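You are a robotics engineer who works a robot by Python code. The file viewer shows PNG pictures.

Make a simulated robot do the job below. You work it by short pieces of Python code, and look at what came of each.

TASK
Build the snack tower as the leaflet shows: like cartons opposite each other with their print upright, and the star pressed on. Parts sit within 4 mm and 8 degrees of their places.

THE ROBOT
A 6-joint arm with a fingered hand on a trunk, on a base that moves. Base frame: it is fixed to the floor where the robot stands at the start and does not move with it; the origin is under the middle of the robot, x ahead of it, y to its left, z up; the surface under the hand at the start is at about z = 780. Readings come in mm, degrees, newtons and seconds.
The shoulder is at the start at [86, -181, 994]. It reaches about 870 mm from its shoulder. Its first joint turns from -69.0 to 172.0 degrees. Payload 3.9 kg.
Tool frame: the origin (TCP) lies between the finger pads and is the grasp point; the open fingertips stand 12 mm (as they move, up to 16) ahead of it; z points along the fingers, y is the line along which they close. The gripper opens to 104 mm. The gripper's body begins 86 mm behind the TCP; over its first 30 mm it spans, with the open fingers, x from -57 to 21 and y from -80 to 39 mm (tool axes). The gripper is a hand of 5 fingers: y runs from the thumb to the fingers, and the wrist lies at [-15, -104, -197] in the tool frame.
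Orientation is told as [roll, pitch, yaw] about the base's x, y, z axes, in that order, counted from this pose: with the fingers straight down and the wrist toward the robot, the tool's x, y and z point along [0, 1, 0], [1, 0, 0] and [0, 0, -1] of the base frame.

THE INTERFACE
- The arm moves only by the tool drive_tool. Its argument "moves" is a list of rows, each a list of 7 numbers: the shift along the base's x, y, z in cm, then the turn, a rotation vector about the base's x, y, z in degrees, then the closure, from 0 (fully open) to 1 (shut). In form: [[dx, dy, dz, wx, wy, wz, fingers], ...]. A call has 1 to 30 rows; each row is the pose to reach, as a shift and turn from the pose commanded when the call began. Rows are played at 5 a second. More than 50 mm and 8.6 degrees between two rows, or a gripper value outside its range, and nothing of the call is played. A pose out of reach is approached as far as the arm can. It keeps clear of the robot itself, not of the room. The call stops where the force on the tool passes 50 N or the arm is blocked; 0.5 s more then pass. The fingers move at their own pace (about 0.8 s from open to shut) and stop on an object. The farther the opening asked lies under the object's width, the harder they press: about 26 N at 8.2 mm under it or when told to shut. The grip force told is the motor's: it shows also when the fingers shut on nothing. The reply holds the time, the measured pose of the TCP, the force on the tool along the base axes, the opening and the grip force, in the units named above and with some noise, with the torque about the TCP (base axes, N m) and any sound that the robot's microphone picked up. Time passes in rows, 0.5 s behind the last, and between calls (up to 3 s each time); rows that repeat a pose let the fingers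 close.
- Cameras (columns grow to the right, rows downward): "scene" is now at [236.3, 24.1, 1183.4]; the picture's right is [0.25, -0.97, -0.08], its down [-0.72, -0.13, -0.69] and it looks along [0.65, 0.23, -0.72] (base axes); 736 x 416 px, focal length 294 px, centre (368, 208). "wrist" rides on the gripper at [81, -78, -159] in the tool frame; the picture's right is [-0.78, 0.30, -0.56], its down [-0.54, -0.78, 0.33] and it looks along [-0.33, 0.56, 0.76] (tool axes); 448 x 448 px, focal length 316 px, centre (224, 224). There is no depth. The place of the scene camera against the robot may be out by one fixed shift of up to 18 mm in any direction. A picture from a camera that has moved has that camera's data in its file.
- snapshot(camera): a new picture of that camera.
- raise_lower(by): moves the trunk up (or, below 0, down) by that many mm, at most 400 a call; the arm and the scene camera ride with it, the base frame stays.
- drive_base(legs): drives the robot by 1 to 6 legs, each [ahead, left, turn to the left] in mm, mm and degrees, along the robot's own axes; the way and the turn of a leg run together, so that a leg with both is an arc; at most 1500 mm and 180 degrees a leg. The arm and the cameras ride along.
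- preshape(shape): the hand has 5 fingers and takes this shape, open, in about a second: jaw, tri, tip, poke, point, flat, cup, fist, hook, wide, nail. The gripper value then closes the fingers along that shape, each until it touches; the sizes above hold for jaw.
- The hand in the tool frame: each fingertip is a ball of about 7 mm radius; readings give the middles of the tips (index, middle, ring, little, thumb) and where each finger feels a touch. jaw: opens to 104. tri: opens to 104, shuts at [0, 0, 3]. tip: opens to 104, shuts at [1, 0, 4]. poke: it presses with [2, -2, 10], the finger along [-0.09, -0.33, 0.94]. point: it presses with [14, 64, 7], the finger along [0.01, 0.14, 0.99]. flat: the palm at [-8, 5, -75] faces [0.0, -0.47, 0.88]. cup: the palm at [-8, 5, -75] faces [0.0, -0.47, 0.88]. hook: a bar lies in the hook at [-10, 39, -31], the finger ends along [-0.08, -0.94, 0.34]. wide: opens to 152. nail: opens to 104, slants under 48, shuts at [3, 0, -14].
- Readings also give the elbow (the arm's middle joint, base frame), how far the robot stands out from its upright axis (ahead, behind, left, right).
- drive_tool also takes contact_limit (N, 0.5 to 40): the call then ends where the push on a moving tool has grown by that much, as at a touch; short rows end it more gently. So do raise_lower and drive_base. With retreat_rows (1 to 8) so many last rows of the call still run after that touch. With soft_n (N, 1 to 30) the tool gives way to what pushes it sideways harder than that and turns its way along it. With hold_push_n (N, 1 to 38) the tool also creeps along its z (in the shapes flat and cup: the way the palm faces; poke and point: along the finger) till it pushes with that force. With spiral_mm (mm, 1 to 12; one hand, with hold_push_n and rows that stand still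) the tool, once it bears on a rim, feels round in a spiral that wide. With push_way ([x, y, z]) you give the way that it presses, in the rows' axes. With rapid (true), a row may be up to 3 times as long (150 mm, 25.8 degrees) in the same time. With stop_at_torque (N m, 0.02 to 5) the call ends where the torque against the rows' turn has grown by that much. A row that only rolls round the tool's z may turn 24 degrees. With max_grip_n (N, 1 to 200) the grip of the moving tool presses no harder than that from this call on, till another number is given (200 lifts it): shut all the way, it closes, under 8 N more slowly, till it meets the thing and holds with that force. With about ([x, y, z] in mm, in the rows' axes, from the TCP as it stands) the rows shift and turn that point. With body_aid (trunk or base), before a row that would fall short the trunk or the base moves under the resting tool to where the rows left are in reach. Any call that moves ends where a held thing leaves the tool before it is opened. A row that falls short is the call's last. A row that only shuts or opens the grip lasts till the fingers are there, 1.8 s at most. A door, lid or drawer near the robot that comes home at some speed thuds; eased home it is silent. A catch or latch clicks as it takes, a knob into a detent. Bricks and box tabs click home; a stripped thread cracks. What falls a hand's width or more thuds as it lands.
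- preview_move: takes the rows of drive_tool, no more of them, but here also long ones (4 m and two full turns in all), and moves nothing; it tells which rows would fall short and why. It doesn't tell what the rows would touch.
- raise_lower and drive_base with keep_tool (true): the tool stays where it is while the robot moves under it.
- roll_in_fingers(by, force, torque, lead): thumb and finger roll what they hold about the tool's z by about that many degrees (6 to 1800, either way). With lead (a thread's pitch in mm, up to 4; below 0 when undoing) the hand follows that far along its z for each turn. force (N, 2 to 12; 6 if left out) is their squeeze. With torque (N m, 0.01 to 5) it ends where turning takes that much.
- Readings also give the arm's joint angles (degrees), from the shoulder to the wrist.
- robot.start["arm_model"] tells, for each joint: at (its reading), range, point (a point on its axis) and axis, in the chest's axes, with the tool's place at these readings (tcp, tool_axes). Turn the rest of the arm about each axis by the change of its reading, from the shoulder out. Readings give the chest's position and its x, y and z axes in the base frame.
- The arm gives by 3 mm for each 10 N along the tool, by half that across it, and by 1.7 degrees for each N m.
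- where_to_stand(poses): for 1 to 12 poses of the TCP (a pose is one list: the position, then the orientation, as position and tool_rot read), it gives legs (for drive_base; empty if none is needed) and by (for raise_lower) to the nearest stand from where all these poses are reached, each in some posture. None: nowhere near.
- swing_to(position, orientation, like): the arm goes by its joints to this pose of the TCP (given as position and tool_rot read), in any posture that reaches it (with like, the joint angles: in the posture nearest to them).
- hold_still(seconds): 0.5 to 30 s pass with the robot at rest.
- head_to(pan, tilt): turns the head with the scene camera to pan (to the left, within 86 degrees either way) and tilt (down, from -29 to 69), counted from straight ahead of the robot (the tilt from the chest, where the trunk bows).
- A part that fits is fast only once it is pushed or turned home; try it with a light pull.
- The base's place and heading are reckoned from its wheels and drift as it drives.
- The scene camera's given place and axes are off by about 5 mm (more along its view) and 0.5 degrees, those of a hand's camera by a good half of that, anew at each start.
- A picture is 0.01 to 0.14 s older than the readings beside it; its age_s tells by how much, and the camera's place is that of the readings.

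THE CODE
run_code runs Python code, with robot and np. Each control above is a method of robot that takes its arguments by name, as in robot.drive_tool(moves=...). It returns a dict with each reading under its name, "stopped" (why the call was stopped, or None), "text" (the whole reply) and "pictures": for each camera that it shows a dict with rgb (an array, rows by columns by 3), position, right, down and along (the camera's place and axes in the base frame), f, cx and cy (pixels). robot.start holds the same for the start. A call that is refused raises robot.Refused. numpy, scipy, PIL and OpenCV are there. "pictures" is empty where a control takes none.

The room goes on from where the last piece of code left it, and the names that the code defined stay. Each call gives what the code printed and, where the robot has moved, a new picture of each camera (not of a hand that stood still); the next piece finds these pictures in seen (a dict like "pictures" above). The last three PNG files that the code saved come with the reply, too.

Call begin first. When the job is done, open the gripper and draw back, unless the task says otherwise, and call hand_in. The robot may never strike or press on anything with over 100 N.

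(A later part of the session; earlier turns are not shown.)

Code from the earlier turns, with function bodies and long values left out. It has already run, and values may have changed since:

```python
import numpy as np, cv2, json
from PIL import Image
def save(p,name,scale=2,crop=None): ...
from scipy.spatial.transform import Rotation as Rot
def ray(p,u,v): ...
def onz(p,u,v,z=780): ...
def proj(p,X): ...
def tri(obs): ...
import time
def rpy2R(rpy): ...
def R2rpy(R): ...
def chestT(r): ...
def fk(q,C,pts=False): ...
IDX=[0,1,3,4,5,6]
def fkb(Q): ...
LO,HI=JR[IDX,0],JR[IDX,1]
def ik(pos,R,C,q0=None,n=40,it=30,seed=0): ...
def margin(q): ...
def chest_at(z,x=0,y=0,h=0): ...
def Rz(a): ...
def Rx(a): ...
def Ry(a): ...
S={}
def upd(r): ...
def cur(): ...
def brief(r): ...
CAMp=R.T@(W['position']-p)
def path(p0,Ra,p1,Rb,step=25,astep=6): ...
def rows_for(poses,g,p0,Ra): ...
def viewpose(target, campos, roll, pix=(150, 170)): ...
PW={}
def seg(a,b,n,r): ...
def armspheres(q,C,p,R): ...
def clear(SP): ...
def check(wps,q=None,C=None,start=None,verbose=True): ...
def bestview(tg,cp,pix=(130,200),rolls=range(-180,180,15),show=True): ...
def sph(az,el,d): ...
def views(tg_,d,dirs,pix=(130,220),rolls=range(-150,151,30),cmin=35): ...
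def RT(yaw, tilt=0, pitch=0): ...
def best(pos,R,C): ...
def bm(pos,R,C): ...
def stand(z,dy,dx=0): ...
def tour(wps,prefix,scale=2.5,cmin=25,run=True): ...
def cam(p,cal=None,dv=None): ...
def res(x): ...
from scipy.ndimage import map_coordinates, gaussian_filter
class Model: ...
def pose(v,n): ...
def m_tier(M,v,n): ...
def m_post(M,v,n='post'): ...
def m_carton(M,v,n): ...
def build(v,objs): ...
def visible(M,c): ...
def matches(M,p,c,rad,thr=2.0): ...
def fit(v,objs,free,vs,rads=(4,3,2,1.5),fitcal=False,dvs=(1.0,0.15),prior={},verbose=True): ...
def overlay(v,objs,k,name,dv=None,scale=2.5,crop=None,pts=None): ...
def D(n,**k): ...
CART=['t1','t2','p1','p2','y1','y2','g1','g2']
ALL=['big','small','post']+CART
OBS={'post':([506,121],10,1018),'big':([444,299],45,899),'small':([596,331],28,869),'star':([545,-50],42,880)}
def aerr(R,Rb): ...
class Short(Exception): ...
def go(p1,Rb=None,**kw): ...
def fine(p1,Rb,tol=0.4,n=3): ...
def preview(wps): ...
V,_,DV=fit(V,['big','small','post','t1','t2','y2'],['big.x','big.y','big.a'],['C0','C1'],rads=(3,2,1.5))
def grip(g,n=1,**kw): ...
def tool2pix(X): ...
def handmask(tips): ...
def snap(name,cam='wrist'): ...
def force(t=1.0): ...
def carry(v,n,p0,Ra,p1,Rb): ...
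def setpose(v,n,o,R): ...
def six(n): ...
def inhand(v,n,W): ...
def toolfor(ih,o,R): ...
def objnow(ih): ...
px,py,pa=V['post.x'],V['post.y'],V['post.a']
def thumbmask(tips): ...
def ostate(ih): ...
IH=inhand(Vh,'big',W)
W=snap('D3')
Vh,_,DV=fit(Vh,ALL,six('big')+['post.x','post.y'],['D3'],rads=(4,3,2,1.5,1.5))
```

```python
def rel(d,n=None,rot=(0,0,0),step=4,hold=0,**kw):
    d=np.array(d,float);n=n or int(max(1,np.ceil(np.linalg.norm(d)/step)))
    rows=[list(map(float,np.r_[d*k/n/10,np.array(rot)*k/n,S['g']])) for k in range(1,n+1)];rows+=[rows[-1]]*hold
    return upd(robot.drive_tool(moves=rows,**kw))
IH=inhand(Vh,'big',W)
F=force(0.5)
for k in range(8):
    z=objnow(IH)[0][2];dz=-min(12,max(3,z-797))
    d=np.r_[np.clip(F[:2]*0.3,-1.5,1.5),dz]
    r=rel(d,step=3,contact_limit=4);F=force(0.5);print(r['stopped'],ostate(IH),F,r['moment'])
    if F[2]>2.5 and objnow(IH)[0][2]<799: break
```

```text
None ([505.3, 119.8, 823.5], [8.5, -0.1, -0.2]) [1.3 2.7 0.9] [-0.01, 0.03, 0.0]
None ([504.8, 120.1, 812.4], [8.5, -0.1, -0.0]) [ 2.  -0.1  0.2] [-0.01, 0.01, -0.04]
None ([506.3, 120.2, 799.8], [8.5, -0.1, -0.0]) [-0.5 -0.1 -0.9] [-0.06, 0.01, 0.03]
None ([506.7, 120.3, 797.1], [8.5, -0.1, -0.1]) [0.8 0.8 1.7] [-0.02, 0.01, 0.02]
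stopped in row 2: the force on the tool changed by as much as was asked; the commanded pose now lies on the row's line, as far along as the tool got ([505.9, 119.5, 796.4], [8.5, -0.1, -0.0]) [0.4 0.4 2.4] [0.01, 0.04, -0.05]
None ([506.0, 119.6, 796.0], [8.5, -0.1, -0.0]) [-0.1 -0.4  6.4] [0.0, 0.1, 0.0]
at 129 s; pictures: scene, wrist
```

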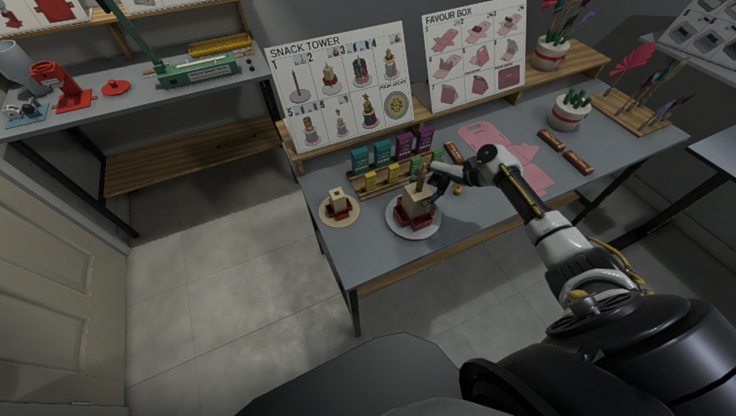

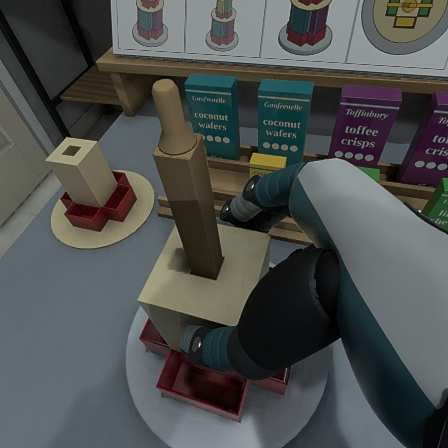

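```python
rel([0,0,1.2]);print(force(0.5))
grip(0.15,3)
p,R=cur()
W=snap('E0');W['mask']=thumbmask(W['tips'])
go(p-R[:,2]*70,R,step=10)
W=snap('E1')
V.update(D('big',x=px,y=py,z=V['post.z'],a=pa,rx=0,ry=0))
OBS['big']=([506,121],45,915)
V,_,DV=fit(V,ALL,['big.x','big.y','big.z','big.a','post.x','post.y'],['E0','E1'],rads=(3,2,1.5))
overlay(V,ALL,'E1','w.png',DV['E1'])
```

```text
[-0.7 -0.7  5.2]
grip None gap 87.8 gf 0.1 F [0.9, -0.5, 0.4] tips [[8.3, 50.7, 3.9], [-7.4, 51.5, 4.2], [-25.3, -7.0, -55.5], [-36.0, -7.7, -61.8], [-1.2, -52.6, 2.4]] []
go: None p [515.6  72.1 947.1] err [ 0.5  0.7 -0.9] rot [41.  -0.9  8. ] aerr [ 0.  -0.1  0.1] F [-0.4, 0.2, 0.3] gap 87.8 0.1 q [  9.  51.   0.  76.  96. -60.  -9.]
E0 456 med|e| 0.20 [0.5, -0.11, -0.42, 0.16, -0.07, 0.01]
E1 445 med|e| 0.17 [-0.28, -0.45, -0.51, -0.0, -0.0, 0.03]
big.x 506.1(0.2), big.y 121.0(0.2), big.z 797.0(0.3), big.a 8.0(0.1), post.x 506.0(0.2), post.y 120.9(0.2)
at 135 s; pictures: scene, wrist, w.png
```

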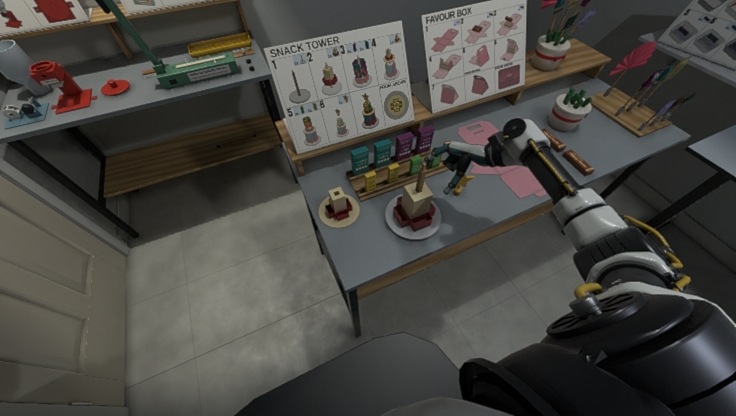

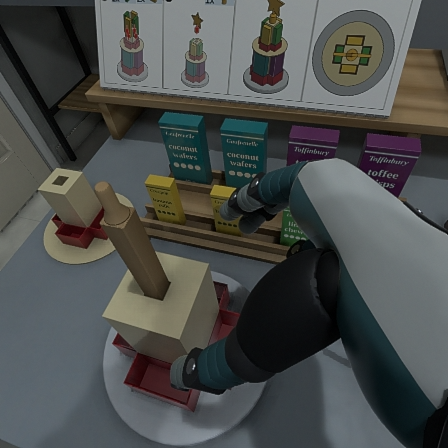

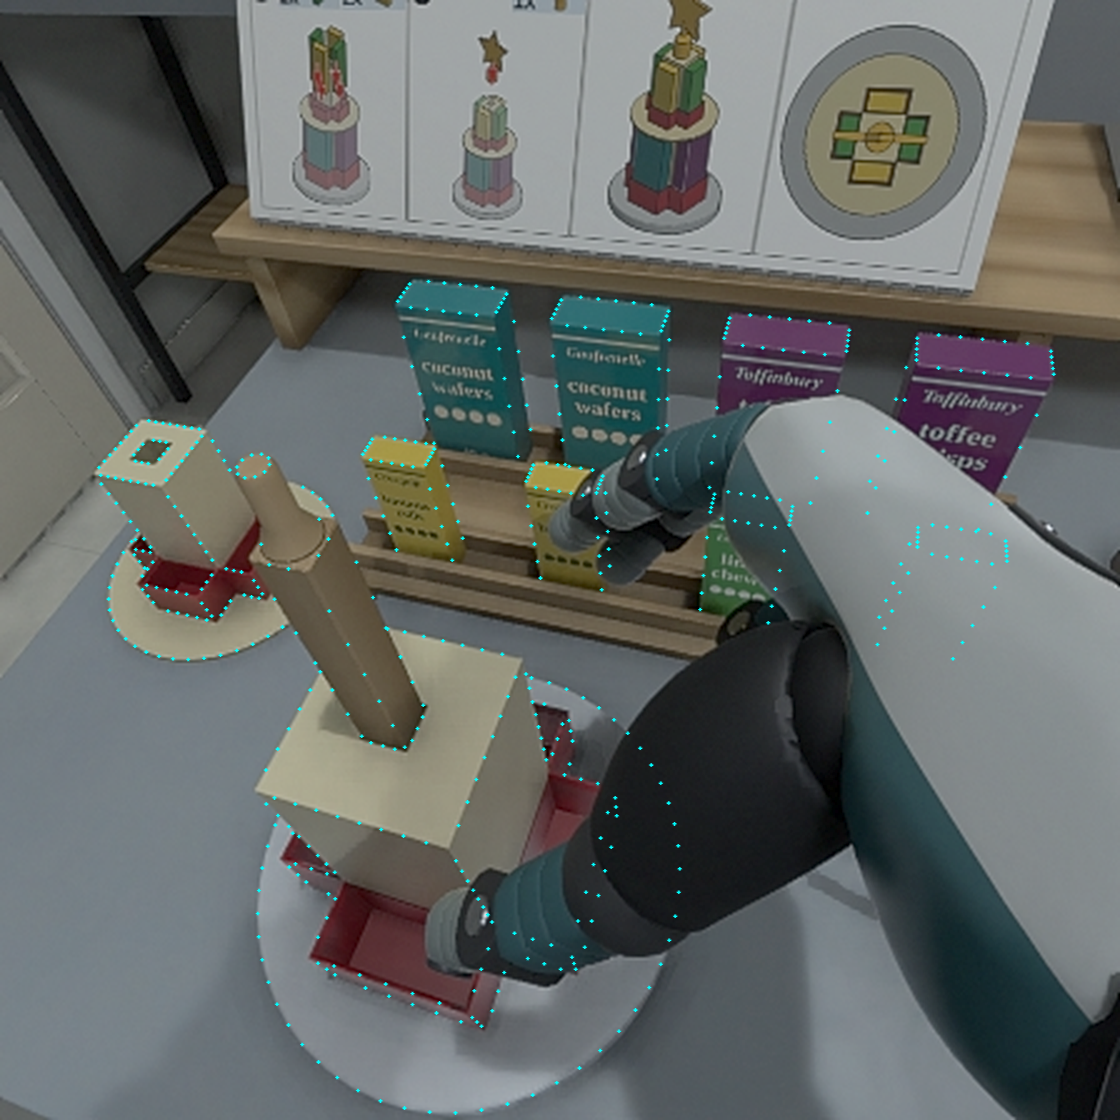

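```python
HD=8.3
TW=np.array([506.0,121.0,0])
def t2w(x,y,z=0): return TW+Rz(HD)@[x,y,z]
def w2t(p): return Rz(HD).T@(np.array(p,float)-TW)
print('robot in table frame',w2t([*S['r']['robot x, y, heading'][:2],0]),'corner',w2t([343.7,375.6,780]))
for n in CART: print(n,w2t([V[n+'.x'],V[n+'.y'],V[n+'.z']]))
def standT(x,y,h,z):
    p=t2w(x,y);return chest_at(z,p[0],p[1],HD+h)
def ikmany(Ps,Rs,Cs,it=28):
    # one seed on the J6<0 branch per case
    Ps=np.array(Ps,float);Rs=np.array(Rs);Ci=np.linalg.inv(np.array(Cs))
    p=np.einsum('nij,nj->ni',Ci[:,:3,:3],Ps)+Ci[:,:3,3];Rt=Ci[:,:3,:3]@Rs
    bestm=np.full(len(p),-99.);bq=np.zeros((len(p),6))
    for seed in ([40,25,75,30,-75,0],[40,25,60,30,-85,-90],[40,15,60,0,-85,90]):
        Q=np.tile(np.array(seed,float),(len(p),1))
        for k in range(it):
            Rc,pc,ax,pt=fkb(Q)
            e=np.concatenate([p-pc,200*Rot.from_matrix(Rt@Rc.transpose(0,2,1)).as_rotvec()],1)
            J=np.concatenate([np.cross(ax,pc[:,None]-pt),200*ax],2).transpose(0,2,1)
            lam=(30 if k<10 else 3)**2
            d=np.degrees(np.linalg.solve(J.transpose(0,2,1)@J+lam*np.eye(6),np.einsum('nij,ni->nj',J,e)[...,None])[...,0])
            Q=Q+d*np.minimum(1,25/np.maximum(1e-9,np.abs(d).max(1)))[:,None]
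        Q=(Q+180)%360-180
        lo=np.tile(LO,(len(p),1));lo[:,1]=np.interp(Q[:,0],[20,50],[-6,-23]);lo[:,2]=18
        m=np.minimum((Q-lo).min(1),(HI-Q).min(1));m[(np.linalg.norm(e,axis=1)>1)|(Q[:,4]>-15)]=-99
        b=m>bestm;bestm[b]=m[b];bq[b]=Q[b]
    return bestm,bq
ZS=[1000,1070,1140,1210,1280,1346]
def table_scan(poses,stands):
    P=[];R=[];C=[]
    for st in stands:
        for z in ZS:
            for p,r in poses: P.append(p);R.append(r);C.append(standT(*st,z))
    m,_=ikmany(P,R,C);return m.reshape(len(stands),len(ZS),len(poses))
def cpos(n,dz=-15): return np.array([V[n+'.x'],V[n+'.y'],V[n+'.z']+dz])
stands=[(-460,y,0) for y in (150,220,290,370)]
t=time.time()
for nm,poses in {
 'pickA p1':[(cpos('p1'),RT(90,-35)),(cpos('p1',40),RT(90,-35))],
 'pickB p2':[(cpos('p2'),RT(-90,40)),(cpos('p2',40),RT(-90,40))],
 'pickA t1':[(cpos('t1'),RT(90,-35)),(cpos('t1',40),RT(90,-35))],
 'pickA0 t2':[(cpos('t2'),RT(90,0)),(cpos('t2',40),RT(90,0))],
 'pickB0 t2':[(cpos('t2'),RT(-90,5)),(cpos('t2',40),RT(-90,5))],
 'left':[(t2w(0,42,897),RT(0,-35)),(t2w(0,42,960),RT(0,-35))],
 'right':[(t2w(0,-42,897),RT(0,40)),(t2w(0,-42,960),RT(0,40))],
 'frontA':[(t2w(-42,0,897),RT(90,-35)),(t2w(-42,0,960),RT(90,-35))],
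 'back A0':[(t2w(42,0,897),RT(90,3)),(t2w(42,0,960),RT(90,3))],
 'back -90':[(t2w(42,0,897),RT(-90,-30)),(t2w(42,0,960),RT(-90,-30))],
 }.items():
    m=table_scan(poses,stands).min(2)
    print('%10s'%nm,' | '.join(' '.join('%3d'%a for a in row) for row in m))
print(time.time()-t)
```

```text
robot in table frame [-470.3  372.3    0. ] corner [-123.8  275.4  780. ]
t1 [224.2  75.3 896.4]
t2 [223.2  -4.5 896.8]
p1 [223.1 -84.2 896.5]
p2 [ 222.8 -163.7  896.4]
y1 [144.1  75.5 868.8]
y2 [143.8  -3.9 868.9]
g1 [143.4 -83.7 868.9]
g2 [ 143.7 -163.6  867.9]
  pickA p1   3  10  18  27  27 -99 |   5  12  19  27 -99 -99 |   5  11  19 -99 -99 -99 |   5  13 -99 -99 -99 -99
  pickB p2  13  20  17  15  15   6 |  13  22  27  23  22  -1 |  16  25  36  32  19 -99 |  23  32  43  24 -14 -99
  pickA t1   1   9  16  15  15  10 |   1   9  17  24  23   1 |   3  10  18  27  30 -99 |   5  11  19  27 -99 -99
 pickA0 t2  -6   2 -99 -99 -99 -99 |  -5 -99 -99 -99 -99 -99 | -99 -99 -99 -99 -99 -99 | -99 -99 -99 -99 -99 -99
 pickB0 t2  -5   1   6 -99 -99 -99 |  -4   2  11 -99 -99 -99 |  -1   4  13 -99 -99 -99 |   2   9  16 -99 -99 -99
      left -99 -79 -59 -49 -41 -34 | -29 -37 -38 -34 -29 -23 |  -5 -10 -17 -16 -14 -11 | -18  -7   5   4   4   4
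     right -99   3   7  15  22  25 | -99 -99 -99  21  28  37 | -99 -99 -99  31  37  46 | -99 -99 -99  42  53  51
    frontA -11  -9  -5   1   8  12 | -99 -99 -99   4  11  19 | -99 -99 -99 -99  17  25 | -99 -99 -99 -99   6  36
   back A0 -22 -21 -18 -12  -5   2 | -20 -17 -15 -10  -4   2 | -21 -17 -13  -9  -3   3 | -25 -19 -15  -9  -3   1
  back -90 -32 -29 -24 -17 -10 -99 | -29 -26 -22 -15  -8 -99 | -26 -24 -19 -13  -5  -6 | -23 -20 -15  -8  -1 -99
1.727778434753418
at 135 s; pictures: none, as the robot has not moved
```

```python
def evalpose(p,R,C):
    m,q=ikmany([p],[R],[C]);q7=np.zeros(7);q7[IDX]=q[0]
    if m[0]==-99: return '      --      '
    A,H=armspheres(q7,C,p,R);return 'm%3d a%3d h%3d'%(m[0],clear(A)['post'],clear(H)['post'])
for z in [1140,1210,1270]:
    C=standT(-470.3,372.3,0.4,z);print('z',z)
    for n in ['t1','t2','p1','p2']:
        print('  ',n,'B:',' | '.join(evalpose(cpos(n),RT(-90,t),C) for t in (10,20,30,40)),'  A:',' | '.join(evalpose(cpos(n),RT(90,t),C) for t in (-25,-35,-45)))
```

```text
z 1140
   t1 B: m 19 a148 h145 | m 19 a146 h131 | m 19 a134 h119 | m 17 a120 h109   A: m 19 a-13 h 43 | m 24 a-39 h 26 | m 33 a-41 h 14
   t2 B: m 21 a 89 h130 | m 28 a 79 h110 | m 28 a 69 h 92 | m 27 a 61 h 76   A:       --       | m 24 a-25 h 65 | m 32 a -4 h 58
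   p1 B: m  9 a 32 h124 | m 29 a 15 h 97 | m 37 a  4 h 64 | m 38 a-10 h 35   A:       --       |       --       |       --      
   p2 B:       --       | m 12 a-32 h107 | m 29 a-50 h 77 | m 39 a-38 h 51   A:       --       |       --       |       --      
z 1210
   t1 B: m -3 a153 h145 | m 20 a144 h131 | m 19 a134 h119 | m 15 a120 h109   A:       --       | m 28 a-14 h 26 | m 40 a-40 h 14
   t2 B:       --       | m 19 a 79 h110 | m 27 a 67 h 92 | m 24 a 60 h 76   A:       --       |       --       | m 16 a -4 h 58
   p1 B:       --       | m  5 a 23 h 97 | m 24 a  3 h 64 | m 33 a -8 h 35   A:       --       |       --       |       --      
   p2 B:       --       |       --       | m  2 a-27 h 77 | m 18 a-39 h 51   A:       --       |       --       |       --      
z 1270
   t1 B:       --       | m  3 a146 h131 | m 19 a134 h119 | m 15 a120 h109   A:       --       |       --       | m 24 a-21 h 14
   t2 B:       --       | m -3 a 87 h110 | m 17 a 68 h 92 | m 23 a 59 h 76   A:       --       |       --       |       --      
   p1 B:       --       |       --       | m  3 a 11 h 64 | m 16 a -7 h 35   A:       --       |       --       |       --      
   p2 B:       --       |       --       |       --       |       --         A:       --       |       --       |       --
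at 135 s; pictures: none, as the robot has not moved
```

```python
def evalmany(P,R,C):
    m,Q=ikmany(P,R,C);P=np.array(P,float);R=np.array(R);C=np.array(C)
    _,_,_,pt=fkb(Q);L=np.einsum('nij,nkj->nki',C[:,:3,:3],pt)+C[:,None,:3,3]
    wr=P+R@np.array([-15,-104,-197.])
    def sg(a,b,n,r): return [np.c_[a+(b-a)*k/(n-1),np.full(len(a),r)] for k in range(n)]
    SP=np.stack(sg(L[:,2],L[:,3],3,62)+sg(L[:,3],L[:,4],8,50)+sg(L[:,4],L[:,5],2,55)+sg(L[:,5],wr,3,48)+sg(L[:,1],L[:,2],6,60),1)
    cl=np.full(len(P),999.)
    for k in('post','big'):
        c,r,top=OBS[k];dr=np.maximum(0,np.linalg.norm(SP[...,:2]-c,axis=2)-r);dz=np.maximum(0,SP[...,2]-top)
        cl=np.minimum(cl,(np.hypot(dr,dz)-SP[...,3]).min(1))
    return m,cl,Q
def score_scan(poses,stands):
    P=[];R=[];C=[]
    for st in stands:
        for z in ZS:
            for p,r in poses: P.append(p);R.append(r);C.append(standT(*st,z))
    m,cl,Q=evalmany(P,R,C);sh=(len(stands),len(ZS),len(poses))
    return np.minimum(m,cl/2).reshape(sh).min(2)
def report(cases,stands):
    print('%12s'%'',' '.join('%9s'%('%d,%d'%s[1:]) for s in stands))
    for nm,poses in cases.items():
        sc=score_scan(poses,stands)
        print('%12s'%nm,' '.join('%4d@%4d'%(r.max(),ZS[r.argmax()]) for r in sc))
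cases={}
for n in ['t1','t2','p1','p2']:
    for lab,R in [('A35',RT(90,-35)),('B35',RT(-90,35)),('B5',RT(-90,5)),('A0',RT(90,0))]:
        cases[n+lab]=[(cpos(n),R),(cpos(n,60),R)]
for lab,xy,R in [('left-35',(0,42),RT(0,-35)),('left-5',(0,42),RT(180,5)),('right35',(0,-42),RT(0,35)),('frontA',(-42,0),RT(90,-35)),('frontB',(-42,0),RT(-90,35)),('backB5',(42,0),RT(90,5)),('backA',(42,0),RT(-90,-35))]:
    cases[lab]=[(t2w(*xy,897),R),(t2w(*xy,960),R)]
report(cases,[(-455,y,0) for y in(-200,-100,0,100,200,300,400,500,600)])
```

```text
-200,0    -100,0       0,0     100,0     200,0     300,0     400,0     500,0     600,0
       t1A35  -19@1070   -9@1210    0@1280    9@1346    9@1346   -4@1280   -7@1210    1@1140  -99@1000
       t1B35  -99@1000  -99@1000  -16@1140   -8@1210    0@1280    8@1140   20@1140   30@1210   36@1140
        t1B5  -99@1000  -99@1000  -99@1000  -10@1000    3@1140    8@1140   12@1140   12@1140    2@1000
        t1A0  -99@1000  -99@1000  -99@1000  -24@1070  -24@1070  -99@1000  -99@1000  -99@1000  -99@1000
       t2A35  -10@1210   -1@1280    7@1346   17@1346    9@1280    5@1280  -13@1140  -99@1000  -99@1000
       t2B35  -99@1000  -20@1070   -9@1210   -2@1280    5@1140   18@1140   27@1210   34@1140   35@1070
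        t2B5  -99@1000  -99@1000  -99@1000    1@1140    8@1140   11@1140   16@1140   10@1000  -99@1000
        t2A0  -99@1000  -99@1000    7@1070   -1@1070  -18@1000  -99@1000  -99@1000  -99@1000  -99@1000
       p1A35   -2@1280    5@1346   16@1210   27@1280   24@1210   15@1140  -99@1000  -99@1000  -99@1000
       p1B35  -20@1070  -16@1210  -15@1280   -6@1346   -6@1346   -2@1346    1@1280    5@1140   13@1000
        p1B5  -99@1000  -99@1000  -15@1140  -19@1070   -5@1210    5@1140   13@1070  -99@1000  -99@1000
        p1A0  -99@1000    9@1070    1@1070    0@1070  -99@1000  -99@1000  -99@1000  -99@1000  -99@1000
       p2A35    3@1280   14@1140   25@1280   25@1280   17@1140    8@1070  -99@1000  -99@1000  -99@1000
       p2B35  -15@1140   -3@1280    1@1280    0@1346   -3@1346  -17@1280  -23@1210  -16@1000  -99@1000
        p2B5  -99@1000   -3@1070   -5@1140   -5@1210  -28@1070  -19@1140  -99@1000  -99@1000  -99@1000
        p2A0    7@1070    2@1070    0@1070  -99@1000  -99@1000  -99@1000  -99@1000  -99@1000  -99@1000
     left-35  -42@1210  -47@1346  -46@1346  -40@1346  -27@1346   -7@1000   12@1210   31@1280   36@1280
      left-5  -99@1000  -30@1140  -21@1280  -18@1346  -23@1346  -22@1346  -18@1346  -18@1280  -21@1140
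     right35  -46@1346  -31@1346  -10@1346   14@1280   32@1346   43@1346   47@1346   40@1210  -99@1000
      frontA  -64@1346  -51@1346  -30@1346   -1@1346   17@1346   25@1346   36@1346   36@1346   27@1210
      frontB  -52@1346  -56@1346  -54@1346  -42@1346  -24@1346   -1@1346   20@1280   36@1346   42@1346
      backB5  -13@1346  -10@1346   -1@1346    1@1346    1@1346    1@1346   -4@1280  -26@1070  -99@1000
       backA  -99@1000  -99@1000  -29@1140  -20@1210  -10@1280   -6@1280    1@1280    3@1210    6@1070
at 135 s; pictures: none, as the robot has not moved
```

```python
robot.head_to(pan=-45,tilt=50)
sc=snap('sc2','scene');r=S['r']
T,L=fk(np.array(r['joint angles']),chestT(r),True);p,R=cur()
pts=np.vstack([L[[3,4,5,6]],p+R@[-15,-104,-197],p+R@CAMp,p])
print(pts,T[:3,3]-p)
im=overlay(V,['big','post','small'],'sc2',None,scale=4,pts=pts)
uv=proj(sc,pts);dep=(pts-sc['position'])@sc['along']
for a,d in zip(uv[:5],dep[:5]): cv2.circle(im,(int(a[0]*4),int(a[1]*4)),int(4*sc['f']*45/d),(255,255,0),1)
Image.fromarray(im[300:1400,900:2500]).save('s.png')
```

```text
[[ 123.8   -3.5 1146.4]
 [ 220.2  -29.8 1128.6]
 [ 425.2  -79.9 1086.8]
 [ 454.7  -47.  1054.2]
 [ 429.7  -81.4 1084.2]
 [ 442.    18.3 1117.8]
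 [ 515.6   72.2  946.8]] [-3.5  1.2  2.3]
at 137 s; pictures: scene, wrist, s.png
```

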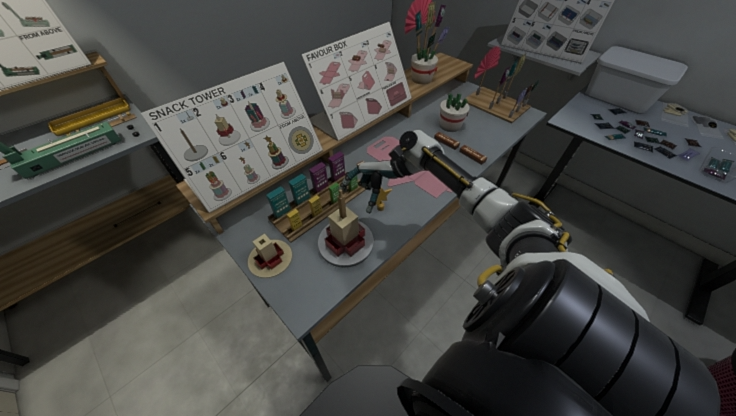

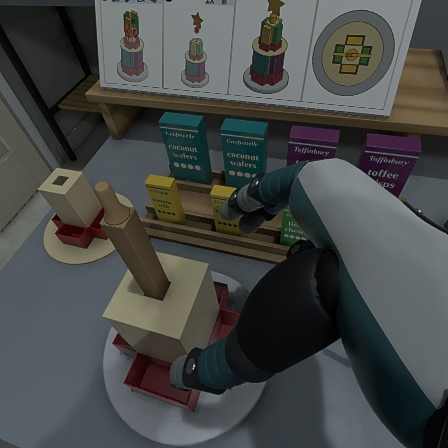

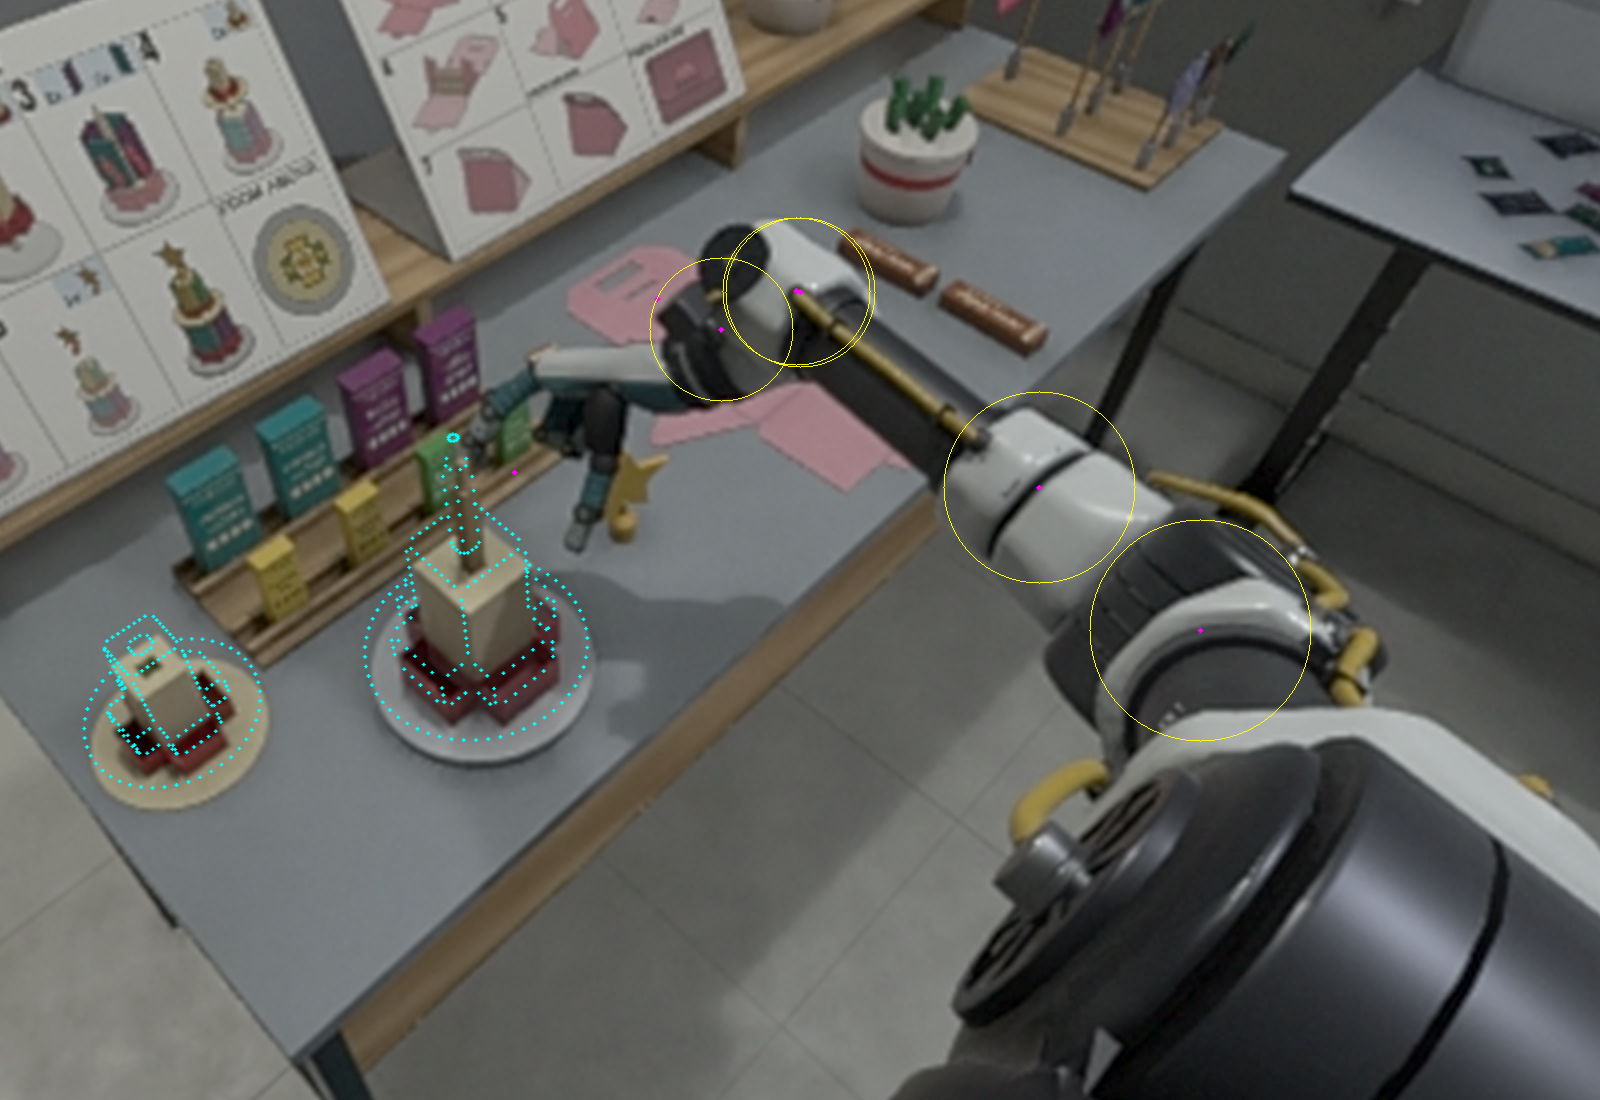

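```python
def allstands(hs):
    pos=[(-455,y) for y in range(-400,301,100)]+[(-124-331*np.cos(a),275+331*np.sin(a)) for a in np.radians([20,40,60,80])]+[(x,606) for x in(-50,50,150)]
    return [(x,y,h) for x,y in pos for h in hs]
def top(poses,stands,n=5):
    sc=score_scan(poses,stands);o=np.argsort(-sc.max(1))[:n]
    return ' '.join('(%d,%d,h%d,z%d):%d'%(*stands[i],ZS[sc[i].argmax()],sc[i].max()) for i in o)
ST=allstands(range(-90,91,15))
t=time.time()
for lab,xy,R in [('backB5',(42,0),RT(90,5)),('backB20',(42,0),RT(90,20)),('backA',(42,0),RT(-90,-30)),('left-35',(0,42),RT(0,-35)),('right35',(0,-42),RT(0,35))]:
    print(lab,top([(t2w(*xy,897),R),(t2w(*xy,960),R)],ST))
for n in ['t1','t2','p1','p2']:
    for lab,R in [('A30',RT(90,-30)),('B20',RT(-90,20)),('B5',RT(-90,5))]:
        print(n,lab,top([(cpos(n),R),(cpos(n,60),R)],ST))
print(time.time()-t)
```

```text
backB5 (-455,-100,h45,z1346):20 (-455,-400,h60,z1346):20 (-455,100,h30,z1280):20 (-455,-300,h60,z1346):20 (-455,0,h30,z1346):20
backB20 (-455,-200,h60,z1280):33 (-455,-400,h75,z1346):33 (-455,-300,h75,z1280):33 (-455,0,h45,z1280):33 (-455,-400,h90,z1346):33
backA (150,606,h-45,z1346):20 (-181,600,h-30,z1346):18 (50,606,h-45,z1346):17 (-289,561,h-30,z1280):16 (-289,561,h-15,z1346):14
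left-35 (150,606,h-75,z1346):31 (150,606,h-60,z1346):28 (-289,561,h-15,z1346):27 (50,606,h-60,z1346):27 (-181,600,h-30,z1346):26
right35 (-435,388,h0,z1280):47 (-455,300,h0,z1346):43 (-377,487,h0,z1346):37 (-435,388,h-15,z1346):37 (-455,200,h0,z1346):32
t1 A30 (-455,-400,h90,z1210):40 (-455,-300,h90,z1346):40 (-455,-300,h75,z1140):39 (-455,-200,h75,z1346):38 (-455,-100,h60,z1210):33
t1 B20 (-181,600,h0,z1346):32 (-289,561,h15,z1346):31 (-377,487,h30,z1346):31 (-50,606,h-15,z1346):29 (-377,487,h15,z1346):29
t1 B5 (-289,561,h0,z1346):25 (-377,487,h0,z1280):22 (-377,487,h15,z1346):21 (-289,561,h-15,z1280):20 (-435,388,h45,z1346):20
t2 A30 (-455,-400,h90,z1346):51 (-455,-300,h75,z1346):48 (-455,200,h30,z1210):46 (-455,0,h45,z1346):45 (-455,-400,h75,z1210):43
t2 B20 (-181,600,h0,z1346):43 (-50,606,h-15,z1346):40 (-289,561,h15,z1346):37 (-377,487,h15,z1346):36 (-289,561,h0,z1346):34
t2 B5 (150,606,h-30,z1346):30 (-377,487,h30,z1346):29 (-181,600,h-15,z1346):29 (-289,561,h15,z1346):29 (-181,600,h0,z1346):28
p1 A30 (-455,100,h30,z1280):51 (-455,200,h30,z1280):49 (-455,-400,h75,z1280):48 (-455,-100,h45,z1346):45 (-455,-200,h60,z1346):43
p1 B20 (150,606,h-45,z1280):35 (50,606,h-30,z1346):35 (150,606,h-30,z1346):34 (-181,600,h-30,z1210):34 (-50,606,h-30,z1280):32
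p1 B5 (150,606,h-30,z1346):44 (-50,606,h-15,z1346):37 (50,606,h-30,z1346):32 (-181,600,h0,z1346):32 (-50,606,h-30,z1280):31
p2 A30 (-455,100,h30,z1280):54 (-455,0,h30,z1280):49 (-455,-100,h45,z1346):45 (-455,-300,h60,z1346):44 (-455,-200,h45,z1346):42
p2 B20 (150,606,h-60,z1210):34 (50,606,h-45,z1280):31 (150,606,h-45,z1346):31 (50,606,h-30,z1346):28 (150,606,h-30,z1346):27
p2 B5 (150,606,h-30,z1346):44 (150,606,h-45,z1280):39 (50,606,h-30,z1280):37 (50,606,h-45,z1210):34 (50,606,h-15,z1346):34
69.26890420913696
at 137 s; pictures: none, as the robot has not moved
```

```python
def zoom(k,name,crop,scale=8,gamma=0.55):
    im=Image.fromarray((255*(PW[k]['rgb']/255.)**gamma).astype(np.uint8)).crop(crop)
    im.resize((im.width*scale,im.height*scale),Image.BICUBIC).save(name)
zoom('B0','w0.png',(0,160,130,320),7);zoom('B1','w1.png',(0,180,140,330),7);zoom('E1','w2.png',(100,270,260,420),7)
```

```text
at 137 s; pictures: w0.png, w1.png, w2.png
```

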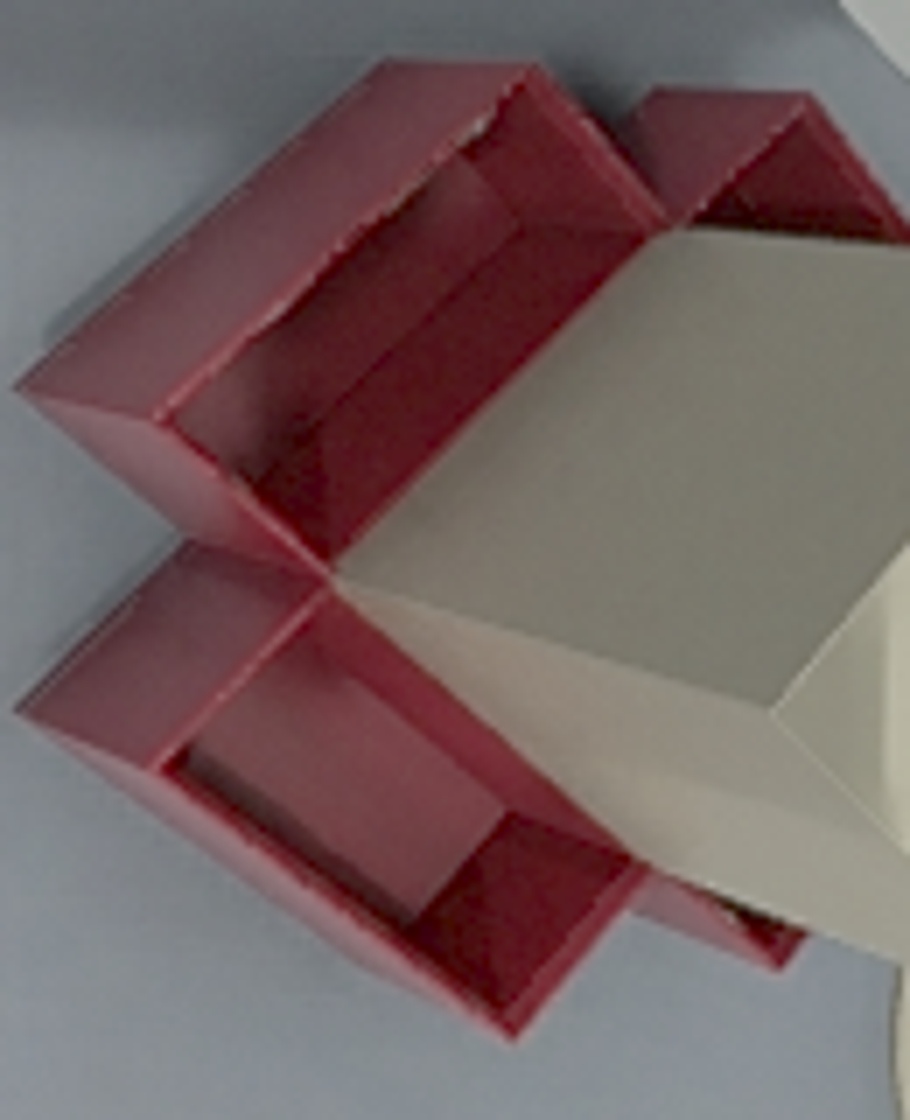

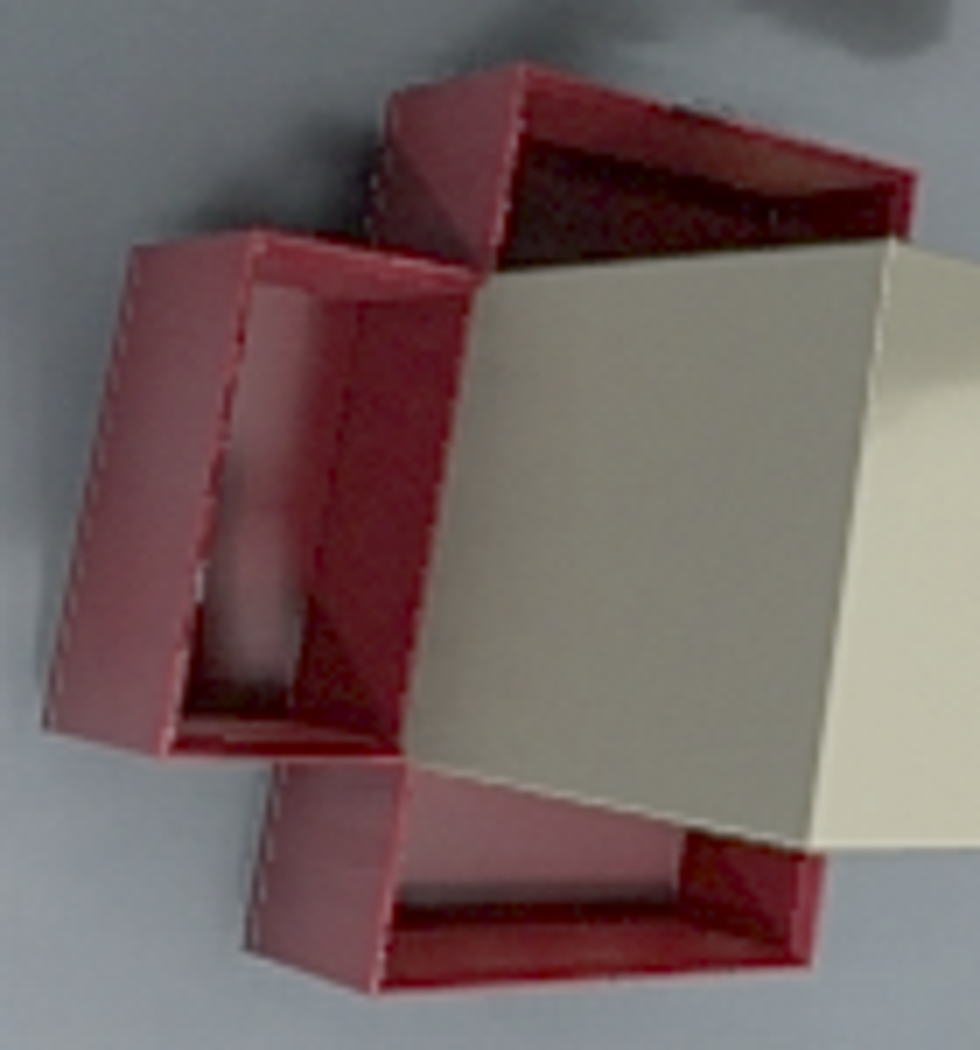

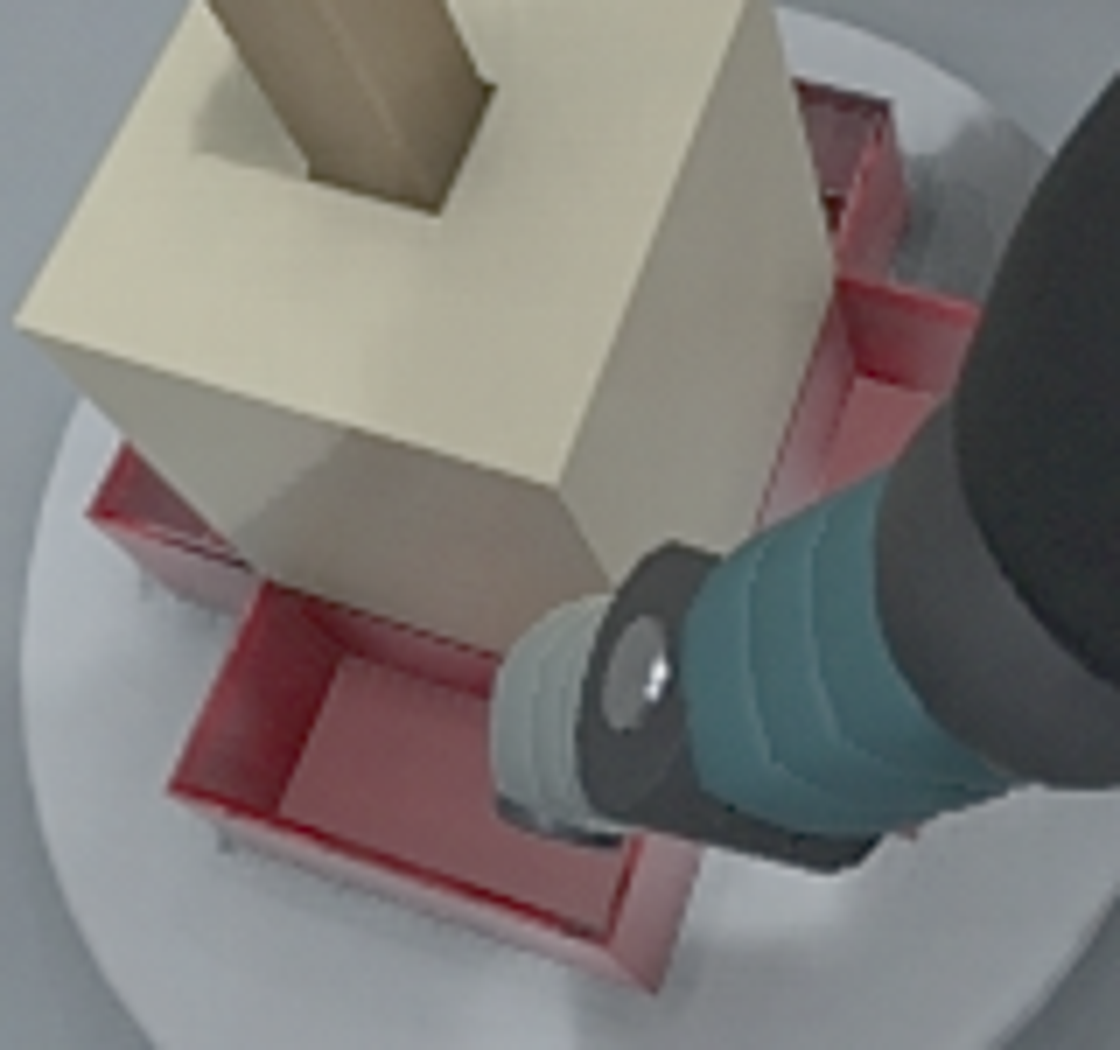

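```python
V.update(D('big',pw=57.9,d=26));V.update(D('small',pw=38,d=19))
def detail(cases,st):
    print('stand',st,ZS)
    for nm,poses in cases.items(): print('%10s'%nm,' '.join('%4d'%a for a in score_scan(poses,[st])[0]))
cases={}
for n,t_ in [('t1',30),('t2',30),('t2',15),('p1',25),('p1',15),('y1',30),('y2',30),('g1',20)]: cases[n+'B%d'%t_]=[(cpos(n),RT(-90,t_)),(cpos(n,60),RT(-90,t_))]
for lab,xy,R in [('left-35',(0,41),RT(0,-35)),('right20',(0,-41),RT(0,20)),('frontB30',(-41,0),RT(-90,30))]:
    cases[lab]=[(t2w(*xy,897),R),(t2w(*xy,990),R)]
for st in [(-430,480,0),(-377,500,-5),(-330,560,-10)]: detail(cases,st)
```

```text
stand (-430, 480, 0) [1000, 1070, 1140, 1210, 1280, 1346]
     t1B30    4   11   21   26   24    9
     t2B30    8   16   26   36   22  -99
     t2B15    6   12   21   18  -99  -99
     p1B25   -2    3   11   14  -99  -99
     p1B15    6   12   20  -99  -99  -99
     y1B30   -6    2   13   19   16   15
     y2B30   -2    7   10   10   10   10
     g1B20  -16   -9   -7   -5   -3  -12
   left-35  -99  -99    7   15   22   26
   right20  -99  -99  -99  -99   26   32
  frontB30  -99  -99  -99  -99  -99   26
stand (-377, 500, -5) [1000, 1070, 1140, 1210, 1280, 1346]
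     t1B30    0    8   18   21   18   18
     t2B30    4   12   22   32   29   15
     t2B15    1    8   16   27   18  -99
     p1B25   -3    1   13   14   10  -99
     p1B15    6    8   22   14  -99  -99
     y1B30   -9    0   12   15   13   12
     y2B30    2    4   10   10   10   10
     g1B20  -18   -8   -7   -4   -3   -1
   left-35  -99  -99  -99    9   17   25
   right20  -99  -99  -99  -99  -99   32
  frontB30  -99  -99  -99  -99  -99   22
stand (-330, 560, -10) [1000, 1070, 1140, 1210, 1280, 1346]
     t1B30    0    8   18   23   20   19
     t2B30    6   14   24   34   31   15
     t2B15    2    9   18   29   20  -99
     p1B25    5   10   17   20    1  -99
     p1B15   13   18   29   10  -99  -99
     y1B30   -1    0   12   19   17   16
     y2B30    8    8   10   10   10   10
     g1B20  -11   -6   -3   -2   -1    1
   left-35  -99  -99  -99  -99   17   26
   right20  -99  -99  -99   32   32   32
  frontB30  -99  -99  -99  -99  -99  -99
at 137 s; pictures: none, as the robot has not moved
```

```python
p,R=cur()
wps=[(np.array([520,50,1000]),R),(np.array([520,70,1130]),RT(0,35))]
check(wps)
for w in wps: go(*w)
S['g']=0.0
r=upd(robot.preshape(shape='tip'));print(r['fingertips'],r['finger_gap'])
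r=grip(0.4,2)
r=upd(robot.drive_base(legs=[[40,108,-0.4]]));print(r['text'])
robot.head_to(pan=-35,tilt=55)
```

```text
[ 520   50 1000] [41. -1.  8.] q [ 12.  57.   0.  76. 100. -63.  -6.] marg 52 dq 2 arm post 125 hand big 47
   [ 520   70 1130] [35.  0.  8.] q [ 12.  71.   0.  95.  99. -62.  14.] marg 49 dq 4 arm post 158 hand post 67
go: None p [519.3  48.5 998.1] err [-0.7 -1.5 -1.9] rot [40.7 -0.6  7.9] aerr [-0.2  0.3 -0. ] F [0.4, -0.6, -0.6] gap 87.8 0.0 q [ 11.  58.   0.  78. 100. -62.  -5.]
go: None p [ 519.    71.  1132.5] err [-1.   1.   2.5] rot [34.9 -0.2  8.3] aerr [-0.1 -0.2 -0. ] F [0.5, -0.7, -0.3] gap 87.8 0.0 q [ 10.  74.   0.  97. 101. -60.  14.]
[[0.9, 58.1, 2.5], [-9.1, -2.7, -44.8], [-25.3, -7.0, -55.5], [-35.7, -8.7, -61.2], [-0.5, -58.8, 2.0]] 96.8
grip None gap 64.5 gf 0.0 F [-0.1, 0.0, 0.7] tips [[0.1, 38.1, 3.3], [-9.1, -3.7, -47.4], [-25.3, -7.0, -55.5], [-36.2, -7.7, -62.2], [0.2, -39.2, 2.9]] []
t: 143.4
position: [539.8, 180.1, 1131.2]
tool_rot: [35.1, 0.0, 7.7]
contact_force: [-0.2, -0.3, -0.6]
moment: [0.01, 0.0, 0.01]
finger_gap: 64.6
grip_force: 0.0
shape: tip
fingertips: [[0.1, 38.1, 3.3], [-9.1, -3.7, -47.4], [-25.3, -7.0, -55.5], [-36.2, -7.7, -62.2], [0.2, -39.2, 2.9]]
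joint angles: [10.4, 73.3, 0.0, 96.5, 100.7, -60.1, 14.4]
elbow: [135.6, 49.5, 1262.2]
trunk travel left (down, up): [-449.0, 8.0]
robot x, y, heading: [9.5, 535.5, 8.3]
stands out: [529.0, 320.0, 284.0, 603.0]
chest position: [-18.2, 527.6, 1344.9]
chest axes: [[0.9899, 0.1418, -0.0009], [-0.1418, 0.9899, 0.0034], [0.0014, -0.0032, 1.0]]
head pan, tilt: [-44.9, 49.9]
at 145 s; pictures: scene, wrist
```

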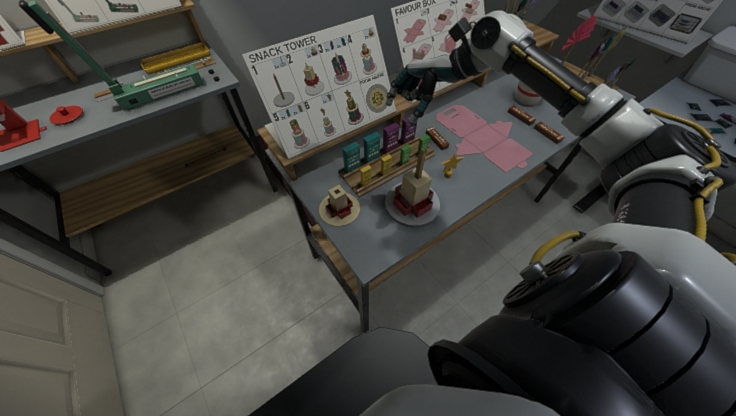

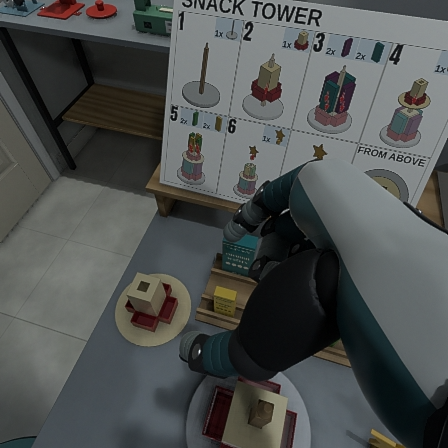

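```python
def pose(v,n):
    o,R=np.array([v[n+'.x'],v[n+'.y'],v[n+'.z']]),Rz(v[n+'.a'])@Rx(v.get(n+'.rx',0))@Ry(v.get(n+'.ry',0))
    if 'W.x' in v and n!=S.get('held'):
        Rw=Rz(v['W.a']);o=TW+Rw@(o-TW)+[v['W.x'],v['W.y'],v['W.z']];R=Rw@R
    return o,R
def gradimg(p):
    if 'gx' not in p:
        sm=gaussian_filter(np.sqrt(p['rgb'].astype(float))*10,(1.0,1.0,0));p['gy'],p['gx']=np.gradient(sm,axis=(0,1))
    return p['gx'],p['gy']
def edgescore(M,vis,p,c,shift):
    P=M.P[vis]+shift;uv=proj(c,P);t=proj(c,P+M.D[vis]*.5)-uv;t/=np.linalg.norm(t,axis=1)[:,None]+1e-9
    H,Wd=p['rgb'].shape[:2];ok=(uv[:,0]>2)&(uv[:,1]>2)&(uv[:,0]<Wd-2)&(uv[:,1]<H-2);u,v_=uv[ok].astype(int).T;t=t[ok]
    gx,gy=gradimg(p);g=np.linalg.norm(-gx[v_,u]*t[:,1:2]+gy[v_,u]*t[:,0:1],axis=1)
    if p.get('mask') is not None: g=g*(p['mask'][v_,u]==0)
    return np.minimum(g,8).sum()
def bake(v,objs):
    global TW,HD
    out={k:x for k,x in v.items() if not k.startswith('W.')}
    for n in objs:
        if n!=S.get('held'): out=setpose(out,n,*pose(v,n))
    TW=np.array([out['post.x'],out['post.y'],0]);HD+=v['W.a']
    return out
def updobs():
    OBS['post']=([V['post.x'],V['post.y']],10,1018);OBS['big']=([V['big.x'],V['big.y']],50,915)
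    OBS['small']=([V['small.x'],V['small.y']],30,V['small.z']+88)
def register(vs,objs=None,rng=15,fz=False):
    global V
    objs=[n for n in (objs or ALL) if n!=S.get('held')]
    M=build(V,objs);best=(-1,0,0)
    if rng:
        cs=[(PW[k],cam(PW[k])) for k in vs];vis=[visible(M,c) for p,c in cs]
        for dx in np.arange(-rng,rng+.1,1.5):
            for dy in np.arange(-rng,rng+.1,1.5):
                s=sum(edgescore(M,vi,p,c,[dx,dy,0]) for (p,c),vi in zip(cs,vis))
                if s>best[0]: best=(s,dx,dy)
    v=dict(V);v.update(D('W',x=best[1],y=best[2],z=0,a=0));print('coarse',best)
    v,_,DV=fit(v,objs,['W.x','W.y','W.a']+['W.z']*fz,vs,rads=(3,2,1.5),dvs=(0.7,0.1),prior={'W.a':0.5,'W.z':1.5})
    V=bake(v,ALL);updobs();return DV
W=snap('F0');DV=register(['F0'])
overlay(V,ALL,'F0','w0.png',DV['F0'],scale=2)
RB=RT(-90,30)
wps=[(t2w(130,120,1090),RT(-45,30)),(cpos('t1',130),RB)]
check(wps);print(preview(wps))
```

```text
coarse (np.float64(2615.8296965862573), np.float64(-1.5), np.float64(1.5))
F0 362 med|e| 0.16 [-0.0, 0.0, 0.01, -0.03, 0.05, -0.04]
W.x -1.0(0.8), W.y 0.8(0.8), W.a -0.1(0.1)
   [ 617.  259. 1090.] [ 30.   0. -37.] q [ 23.  26.   0. 105.  16. -82.  60.] marg 33 dq 11 arm post 158 hand post 110
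   [ 716.  228. 1026.] [ 30.   0. -82.] q [ 43.   7.   0.  58. -31. -72.  98.] marg 30 dq 9 arm post 159 hand post 129
every row is in reach
fingertips at the last pose, as now bent (base frame): [[724.0, 191.0, 1024.0], [685.0, 228.0, 1063.0], [667.0, 228.0, 1062.0], [654.0, 228.0, 1063.0], [712.0, 267.0, 1025.0]]
at 145 s; pictures: scene, wrist, w0.png
```

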